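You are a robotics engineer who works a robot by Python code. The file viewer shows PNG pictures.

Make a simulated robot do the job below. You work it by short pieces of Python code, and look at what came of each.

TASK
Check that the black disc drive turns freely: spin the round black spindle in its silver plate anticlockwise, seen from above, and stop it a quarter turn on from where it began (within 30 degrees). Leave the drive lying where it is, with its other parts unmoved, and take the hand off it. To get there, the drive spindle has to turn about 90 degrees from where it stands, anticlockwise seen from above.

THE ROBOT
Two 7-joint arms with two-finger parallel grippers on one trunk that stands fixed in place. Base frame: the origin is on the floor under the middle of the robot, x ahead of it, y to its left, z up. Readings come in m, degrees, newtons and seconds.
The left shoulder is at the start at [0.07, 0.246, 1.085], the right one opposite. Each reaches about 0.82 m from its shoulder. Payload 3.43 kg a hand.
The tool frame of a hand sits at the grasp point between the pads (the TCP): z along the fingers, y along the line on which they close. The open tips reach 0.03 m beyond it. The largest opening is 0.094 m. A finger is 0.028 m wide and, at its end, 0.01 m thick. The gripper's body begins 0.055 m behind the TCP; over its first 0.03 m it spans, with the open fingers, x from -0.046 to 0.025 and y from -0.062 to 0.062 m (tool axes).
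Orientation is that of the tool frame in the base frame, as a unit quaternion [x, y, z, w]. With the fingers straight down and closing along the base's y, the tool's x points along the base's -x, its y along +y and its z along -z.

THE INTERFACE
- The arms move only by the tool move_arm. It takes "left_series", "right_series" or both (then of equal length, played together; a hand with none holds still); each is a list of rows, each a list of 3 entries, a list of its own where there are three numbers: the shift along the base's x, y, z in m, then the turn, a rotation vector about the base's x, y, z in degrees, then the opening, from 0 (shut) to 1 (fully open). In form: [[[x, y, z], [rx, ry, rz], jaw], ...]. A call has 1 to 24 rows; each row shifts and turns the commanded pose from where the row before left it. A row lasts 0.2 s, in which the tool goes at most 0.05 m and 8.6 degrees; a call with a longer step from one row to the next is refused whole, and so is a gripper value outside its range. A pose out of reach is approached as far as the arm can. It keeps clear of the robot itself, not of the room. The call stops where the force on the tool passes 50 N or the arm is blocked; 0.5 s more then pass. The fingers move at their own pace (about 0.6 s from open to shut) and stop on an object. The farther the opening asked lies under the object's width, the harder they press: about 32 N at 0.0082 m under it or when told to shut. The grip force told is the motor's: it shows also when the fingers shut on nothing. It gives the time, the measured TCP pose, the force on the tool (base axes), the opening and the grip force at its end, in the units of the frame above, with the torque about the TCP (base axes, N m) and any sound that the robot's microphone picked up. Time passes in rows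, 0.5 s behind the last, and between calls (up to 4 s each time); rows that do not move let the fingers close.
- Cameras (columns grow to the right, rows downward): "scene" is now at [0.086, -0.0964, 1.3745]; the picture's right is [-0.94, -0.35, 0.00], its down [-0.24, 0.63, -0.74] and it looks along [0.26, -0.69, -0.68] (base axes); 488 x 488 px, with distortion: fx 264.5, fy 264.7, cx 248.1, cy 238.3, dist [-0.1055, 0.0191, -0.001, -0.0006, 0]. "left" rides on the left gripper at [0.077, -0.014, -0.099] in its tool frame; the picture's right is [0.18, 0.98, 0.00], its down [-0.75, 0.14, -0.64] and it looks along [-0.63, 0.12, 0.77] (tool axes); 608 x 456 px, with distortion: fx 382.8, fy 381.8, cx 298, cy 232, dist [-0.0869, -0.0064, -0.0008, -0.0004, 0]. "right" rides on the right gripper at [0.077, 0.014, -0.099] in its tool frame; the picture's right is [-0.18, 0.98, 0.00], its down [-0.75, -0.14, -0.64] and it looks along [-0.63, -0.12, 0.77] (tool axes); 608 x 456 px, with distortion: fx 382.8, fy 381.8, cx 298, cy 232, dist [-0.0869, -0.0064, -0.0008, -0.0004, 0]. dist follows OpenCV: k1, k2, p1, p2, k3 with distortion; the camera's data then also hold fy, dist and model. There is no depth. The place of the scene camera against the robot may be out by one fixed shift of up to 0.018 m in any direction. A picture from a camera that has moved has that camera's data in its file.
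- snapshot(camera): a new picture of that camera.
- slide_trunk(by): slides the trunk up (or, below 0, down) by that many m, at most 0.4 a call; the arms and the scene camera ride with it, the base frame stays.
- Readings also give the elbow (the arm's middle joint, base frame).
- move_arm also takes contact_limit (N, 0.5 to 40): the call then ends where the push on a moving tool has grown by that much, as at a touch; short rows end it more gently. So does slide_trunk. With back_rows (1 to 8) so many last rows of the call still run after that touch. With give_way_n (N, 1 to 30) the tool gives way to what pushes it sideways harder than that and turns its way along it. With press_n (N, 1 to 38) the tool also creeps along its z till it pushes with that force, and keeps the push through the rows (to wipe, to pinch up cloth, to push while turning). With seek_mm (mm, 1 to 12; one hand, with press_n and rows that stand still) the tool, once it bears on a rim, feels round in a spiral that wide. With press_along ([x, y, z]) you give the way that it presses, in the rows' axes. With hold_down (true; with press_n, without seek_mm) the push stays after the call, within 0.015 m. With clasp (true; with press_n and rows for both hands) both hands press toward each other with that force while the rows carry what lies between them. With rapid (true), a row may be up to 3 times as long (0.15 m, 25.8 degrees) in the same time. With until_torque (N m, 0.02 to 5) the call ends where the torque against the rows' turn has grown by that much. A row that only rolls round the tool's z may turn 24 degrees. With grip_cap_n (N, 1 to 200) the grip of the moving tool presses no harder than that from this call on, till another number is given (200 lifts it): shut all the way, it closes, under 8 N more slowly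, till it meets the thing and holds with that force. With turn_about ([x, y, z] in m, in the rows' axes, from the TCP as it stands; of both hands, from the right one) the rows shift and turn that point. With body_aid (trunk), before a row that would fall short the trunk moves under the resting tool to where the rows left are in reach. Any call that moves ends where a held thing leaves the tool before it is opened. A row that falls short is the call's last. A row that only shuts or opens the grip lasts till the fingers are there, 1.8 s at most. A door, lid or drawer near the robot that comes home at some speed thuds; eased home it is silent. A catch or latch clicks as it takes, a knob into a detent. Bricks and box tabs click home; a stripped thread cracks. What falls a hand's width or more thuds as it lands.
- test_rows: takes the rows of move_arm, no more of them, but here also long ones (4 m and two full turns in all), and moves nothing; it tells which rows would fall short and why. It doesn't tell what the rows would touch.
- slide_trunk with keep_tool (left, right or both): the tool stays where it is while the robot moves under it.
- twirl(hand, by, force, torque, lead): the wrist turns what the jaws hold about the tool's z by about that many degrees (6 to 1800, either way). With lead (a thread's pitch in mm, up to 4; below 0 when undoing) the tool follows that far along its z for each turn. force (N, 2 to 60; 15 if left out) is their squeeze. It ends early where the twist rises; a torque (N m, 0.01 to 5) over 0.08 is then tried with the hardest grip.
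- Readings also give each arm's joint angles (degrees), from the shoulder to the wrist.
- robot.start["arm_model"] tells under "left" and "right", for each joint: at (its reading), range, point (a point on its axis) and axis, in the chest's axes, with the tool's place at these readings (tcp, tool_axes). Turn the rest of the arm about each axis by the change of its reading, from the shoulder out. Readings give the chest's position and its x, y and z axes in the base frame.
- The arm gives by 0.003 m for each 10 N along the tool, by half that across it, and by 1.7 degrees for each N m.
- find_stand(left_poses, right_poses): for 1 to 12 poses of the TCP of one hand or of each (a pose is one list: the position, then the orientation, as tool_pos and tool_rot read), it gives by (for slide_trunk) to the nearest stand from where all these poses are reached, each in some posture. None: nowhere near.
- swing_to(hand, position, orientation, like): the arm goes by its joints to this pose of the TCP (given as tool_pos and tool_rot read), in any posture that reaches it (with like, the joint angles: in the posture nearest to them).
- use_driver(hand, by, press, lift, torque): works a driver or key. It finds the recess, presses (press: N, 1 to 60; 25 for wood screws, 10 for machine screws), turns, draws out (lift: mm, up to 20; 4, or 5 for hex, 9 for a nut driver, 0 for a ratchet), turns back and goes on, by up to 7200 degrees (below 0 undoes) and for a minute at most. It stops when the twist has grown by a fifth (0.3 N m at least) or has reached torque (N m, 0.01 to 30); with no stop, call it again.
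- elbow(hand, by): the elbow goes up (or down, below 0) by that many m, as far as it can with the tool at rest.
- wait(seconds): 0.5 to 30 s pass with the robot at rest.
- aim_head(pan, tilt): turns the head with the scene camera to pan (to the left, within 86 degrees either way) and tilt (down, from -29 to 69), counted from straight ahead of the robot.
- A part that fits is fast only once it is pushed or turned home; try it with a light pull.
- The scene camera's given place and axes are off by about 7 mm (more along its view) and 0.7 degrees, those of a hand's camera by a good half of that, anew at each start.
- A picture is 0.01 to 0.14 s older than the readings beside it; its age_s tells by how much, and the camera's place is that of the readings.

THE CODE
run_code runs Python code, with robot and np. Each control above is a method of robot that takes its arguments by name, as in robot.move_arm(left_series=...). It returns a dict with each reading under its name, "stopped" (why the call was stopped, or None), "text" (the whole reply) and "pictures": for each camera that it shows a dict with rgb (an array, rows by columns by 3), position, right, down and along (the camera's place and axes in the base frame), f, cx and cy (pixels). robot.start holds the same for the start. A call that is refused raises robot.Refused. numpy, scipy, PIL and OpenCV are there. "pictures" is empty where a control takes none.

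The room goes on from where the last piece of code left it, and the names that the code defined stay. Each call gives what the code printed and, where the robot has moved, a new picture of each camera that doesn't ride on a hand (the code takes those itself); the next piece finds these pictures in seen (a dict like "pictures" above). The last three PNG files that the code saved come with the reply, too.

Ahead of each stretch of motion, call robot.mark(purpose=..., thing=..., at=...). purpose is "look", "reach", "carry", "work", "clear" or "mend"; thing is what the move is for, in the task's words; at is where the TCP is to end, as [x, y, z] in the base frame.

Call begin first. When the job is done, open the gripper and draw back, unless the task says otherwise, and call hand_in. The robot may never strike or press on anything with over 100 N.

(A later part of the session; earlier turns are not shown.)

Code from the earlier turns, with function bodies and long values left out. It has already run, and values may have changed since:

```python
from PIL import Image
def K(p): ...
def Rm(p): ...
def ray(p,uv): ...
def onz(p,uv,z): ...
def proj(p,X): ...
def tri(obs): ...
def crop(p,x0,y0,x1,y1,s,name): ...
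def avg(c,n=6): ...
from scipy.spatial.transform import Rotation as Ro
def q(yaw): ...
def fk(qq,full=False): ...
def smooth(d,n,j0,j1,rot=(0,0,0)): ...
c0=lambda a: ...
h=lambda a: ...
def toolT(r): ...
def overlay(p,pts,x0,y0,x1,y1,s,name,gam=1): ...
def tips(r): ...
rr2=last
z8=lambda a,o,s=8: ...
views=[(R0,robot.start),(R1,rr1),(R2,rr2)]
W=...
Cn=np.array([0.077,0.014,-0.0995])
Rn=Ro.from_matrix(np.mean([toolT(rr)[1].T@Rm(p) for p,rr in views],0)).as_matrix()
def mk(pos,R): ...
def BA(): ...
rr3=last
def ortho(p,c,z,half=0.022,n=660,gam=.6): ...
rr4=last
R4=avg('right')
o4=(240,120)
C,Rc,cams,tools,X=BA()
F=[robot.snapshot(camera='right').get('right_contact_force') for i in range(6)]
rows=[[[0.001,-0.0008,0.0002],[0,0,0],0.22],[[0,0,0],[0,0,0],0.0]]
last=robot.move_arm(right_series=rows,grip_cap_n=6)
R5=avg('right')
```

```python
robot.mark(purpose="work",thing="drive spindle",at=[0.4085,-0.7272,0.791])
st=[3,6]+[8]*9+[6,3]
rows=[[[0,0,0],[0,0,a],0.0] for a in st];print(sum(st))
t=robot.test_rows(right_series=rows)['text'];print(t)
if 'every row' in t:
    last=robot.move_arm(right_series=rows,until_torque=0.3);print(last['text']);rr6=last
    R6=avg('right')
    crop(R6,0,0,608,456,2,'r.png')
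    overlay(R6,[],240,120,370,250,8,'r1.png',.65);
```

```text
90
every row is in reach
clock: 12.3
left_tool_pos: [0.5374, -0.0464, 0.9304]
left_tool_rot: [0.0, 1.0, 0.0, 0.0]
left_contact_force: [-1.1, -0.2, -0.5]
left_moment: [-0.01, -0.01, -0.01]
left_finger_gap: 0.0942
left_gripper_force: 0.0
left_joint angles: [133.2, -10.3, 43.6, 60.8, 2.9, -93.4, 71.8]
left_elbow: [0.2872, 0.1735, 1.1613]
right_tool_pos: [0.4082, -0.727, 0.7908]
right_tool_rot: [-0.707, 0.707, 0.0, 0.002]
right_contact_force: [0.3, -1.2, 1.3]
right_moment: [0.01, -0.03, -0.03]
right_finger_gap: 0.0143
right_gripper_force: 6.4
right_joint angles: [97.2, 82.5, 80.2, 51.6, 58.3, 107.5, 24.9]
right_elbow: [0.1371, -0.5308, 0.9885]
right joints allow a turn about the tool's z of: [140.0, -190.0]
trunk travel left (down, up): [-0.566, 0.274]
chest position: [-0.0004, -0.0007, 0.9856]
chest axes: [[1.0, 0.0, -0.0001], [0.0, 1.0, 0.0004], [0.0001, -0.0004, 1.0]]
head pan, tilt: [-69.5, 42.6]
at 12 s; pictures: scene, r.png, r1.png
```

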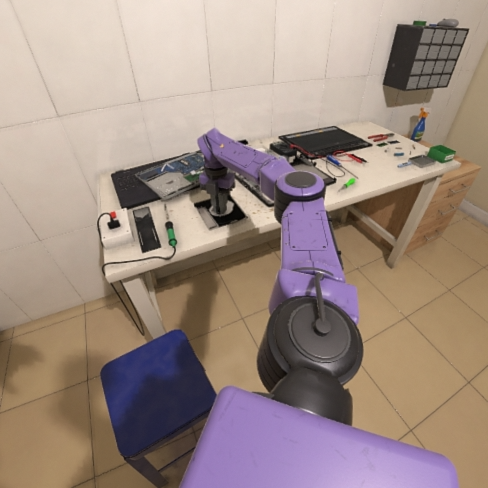

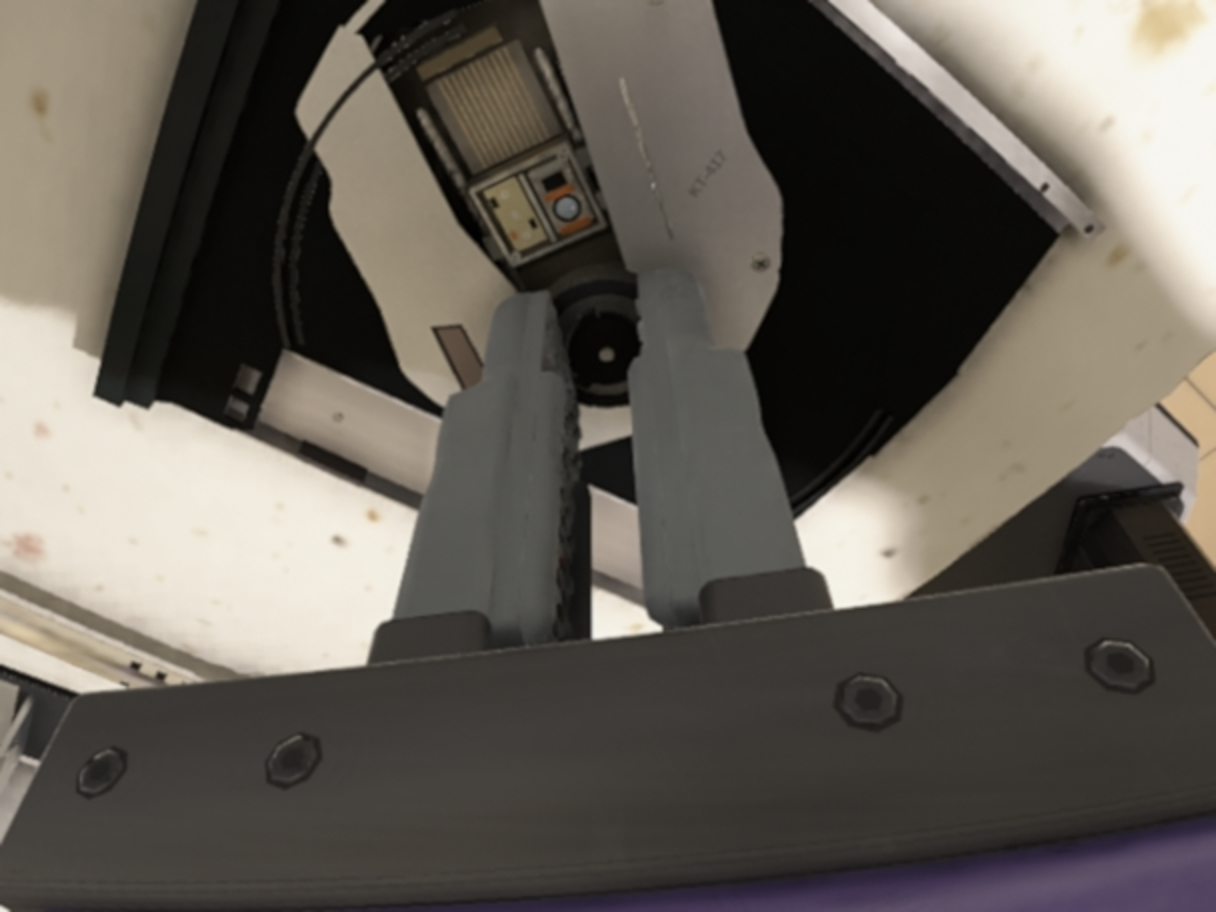

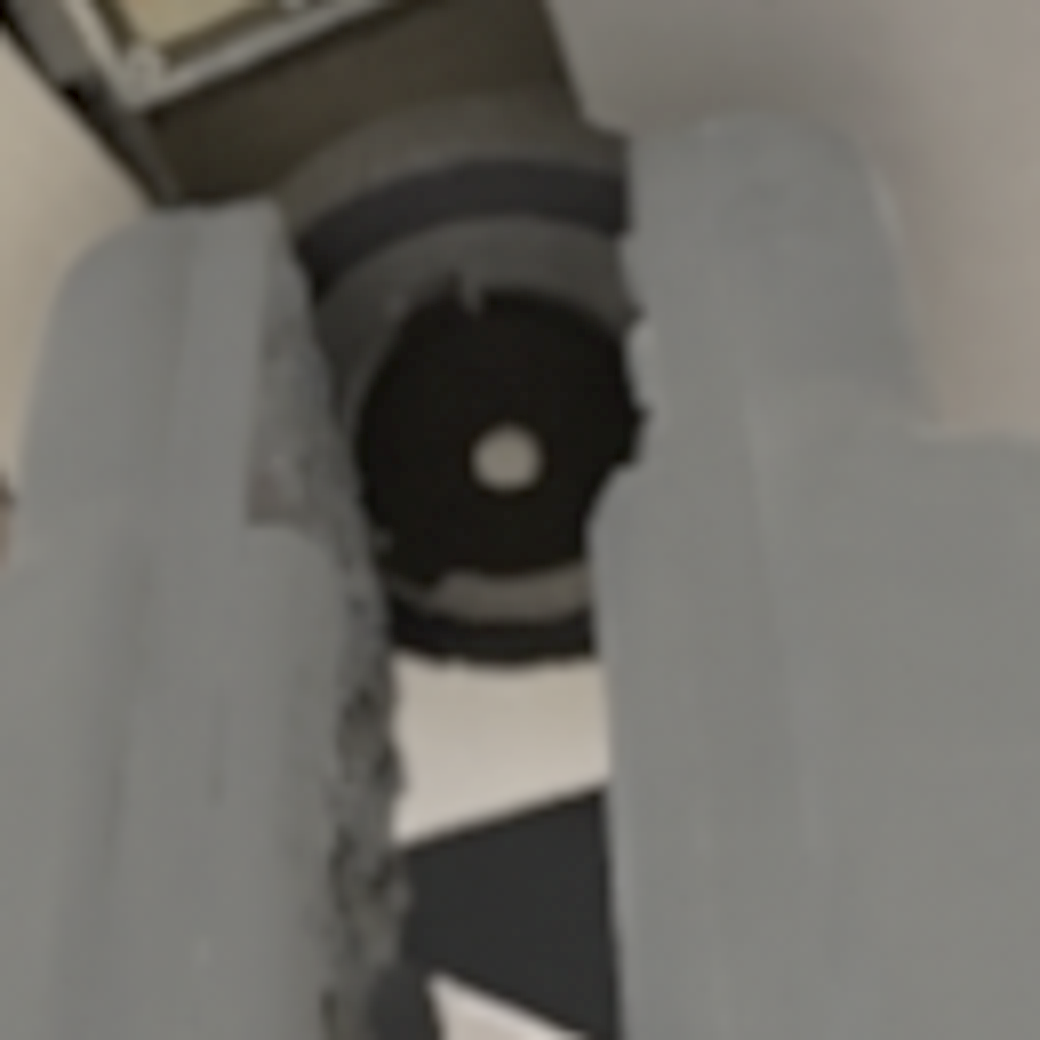

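```python
robot.mark(purpose="clear",thing="drive spindle",at=[0.4082,-0.727,0.921])
rows=[[[0,0,0],[0,0,0],0.23],[[0,0,0.003],[0,0,0],0.23],[[0,0,0.009],[0,0,0],0.25],[[0,0,0.02],[0,0,0],0.35],[[0,0,0.03],[0,0,0],0.55],[[0,0,0.033],[0,0,0],0.75],[[0,0,0.025],[0,0,0],0.95],[[0,0,0.01],[0,0,0],1.0]]
t=robot.test_rows(right_series=rows)['text'];print(t)
last=robot.move_arm(right_series=rows);print(last['text']);rr7=last
R7=avg('right')
def camof(p,rr):
    t,R=toolT(rr);R2_=Ro.from_matrix(Rm(p)@Rn.T).as_matrix();t2=p['position']-R2_@Cn
    t=(t+t2)/2;R=Ro.from_matrix((R+R2_)/2).as_matrix();c=mk(t+R@C,R@Rc);c['rgb']=p['rgb'];return c
c7=camof(R7,rr7)
crop(R7,0,0,608,456,2,'r.png')
Image.fromarray(np.hstack([ortho(c,X['pin'],X['pin'][2]-.001) for c in (cams[3],c7)])).save('o.png')
Image.fromarray(np.hstack([ortho(c,X['pin'],0.7598,half=0.11,n=760,gam=.8) for c in (cams[3],c7)])).save('o2.png')
```

```text
every row is in reach
clock: 14.6
left_tool_pos: [0.5375, -0.0464, 0.9304]
left_tool_rot: [0.0, 1.0, 0.0, 0.0]
left_contact_force: [0.2, -0.2, 0.2]
left_moment: [0.01, 0.02, 0.0]
left_finger_gap: 0.0942
left_gripper_force: 0.0
left_joint angles: [133.2, -10.3, 43.6, 60.7, 2.9, -93.4, 71.8]
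left_elbow: [0.2872, 0.1735, 1.1613]
right_tool_pos: [0.409, -0.728, 0.9198]
right_tool_rot: [0.707, -0.707, 0.0, -0.002]
right_contact_force: [-0.2, 0.0, -0.3]
right_moment: [0.01, 0.05, -0.01]
right_finger_gap: 0.0939
right_gripper_force: 0.0
right_joint angles: [118.2, 76.6, 78.3, 44.2, 33.6, 133.7, 6.6]
right_elbow: [0.1567, -0.5232, 1.0221]
right joints allow a turn about the tool's z of: [170.0, -180.0]
trunk travel left (down, up): [-0.566, 0.274]
chest position: [-0.0003, -0.0006, 0.9856]
chest axes: [[1.0, 0.0, -0.0002], [0.0, 1.0, 0.0003], [0.0002, -0.0003, 1.0]]
head pan, tilt: [-69.5, 42.6]
at 15 s; pictures: scene, r.png, o.png, o2.png
```

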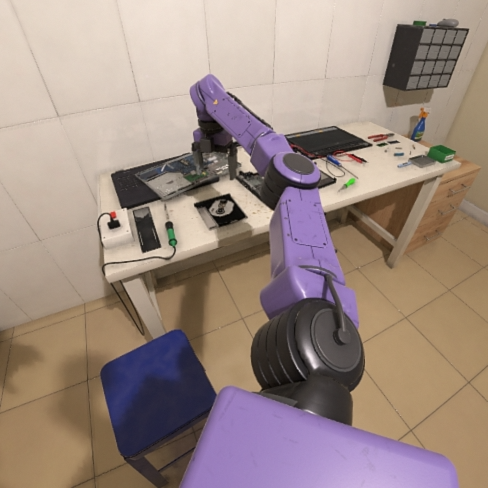

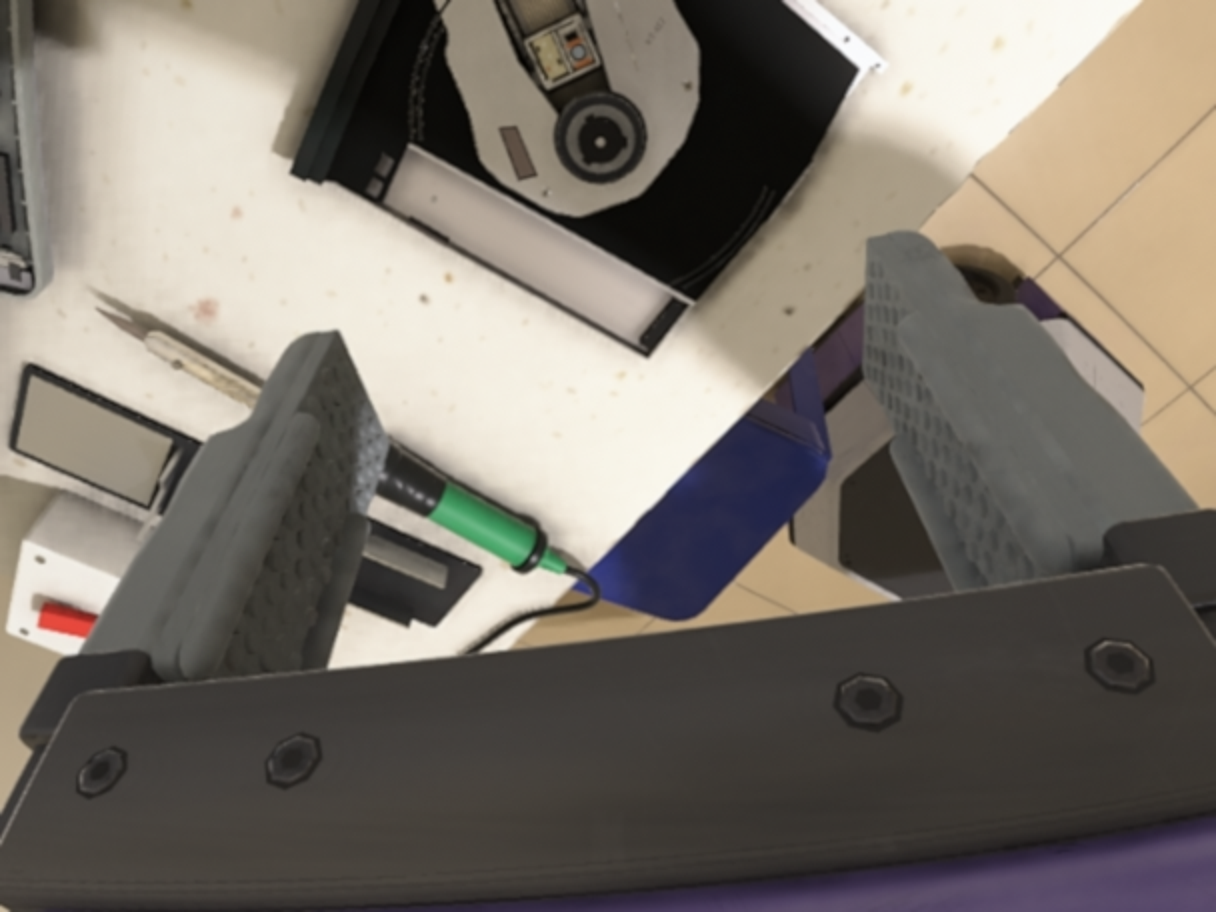

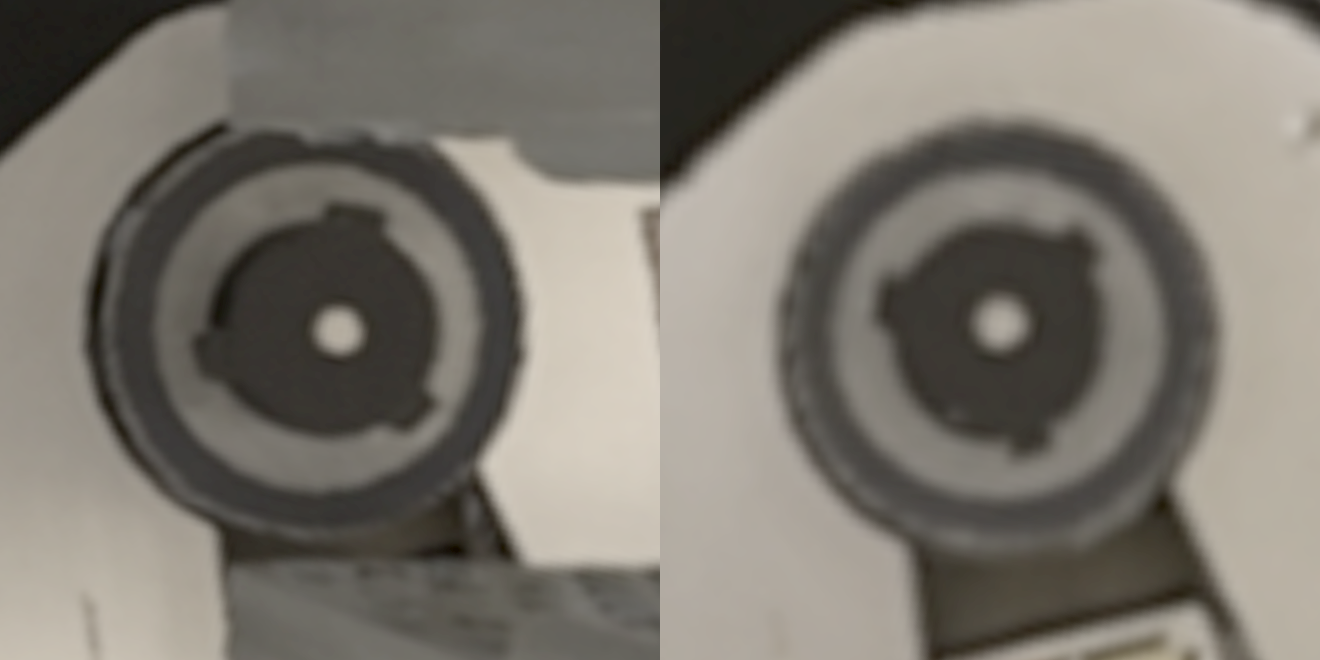

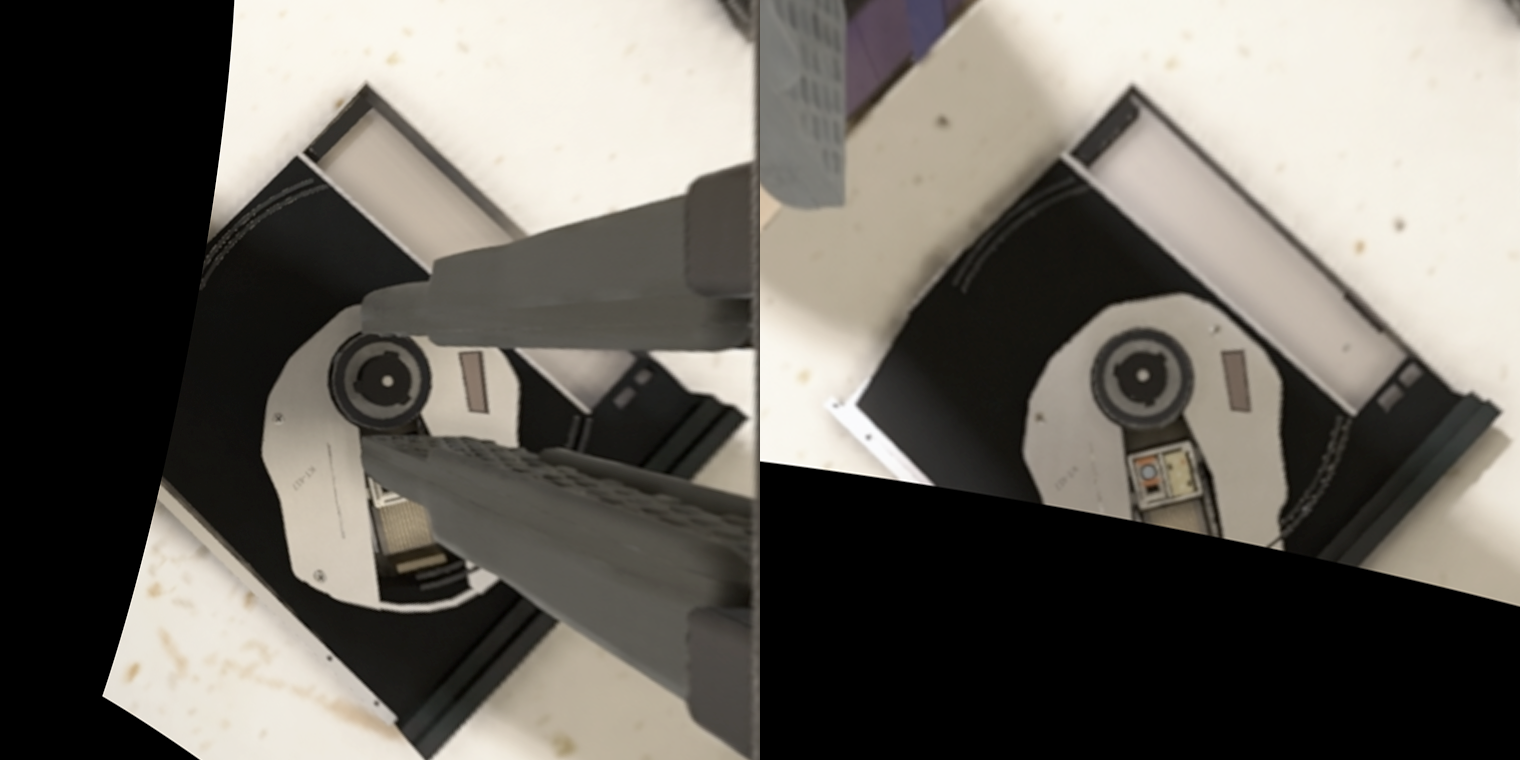

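Request:
hand_in()

```text
Handed in.
```

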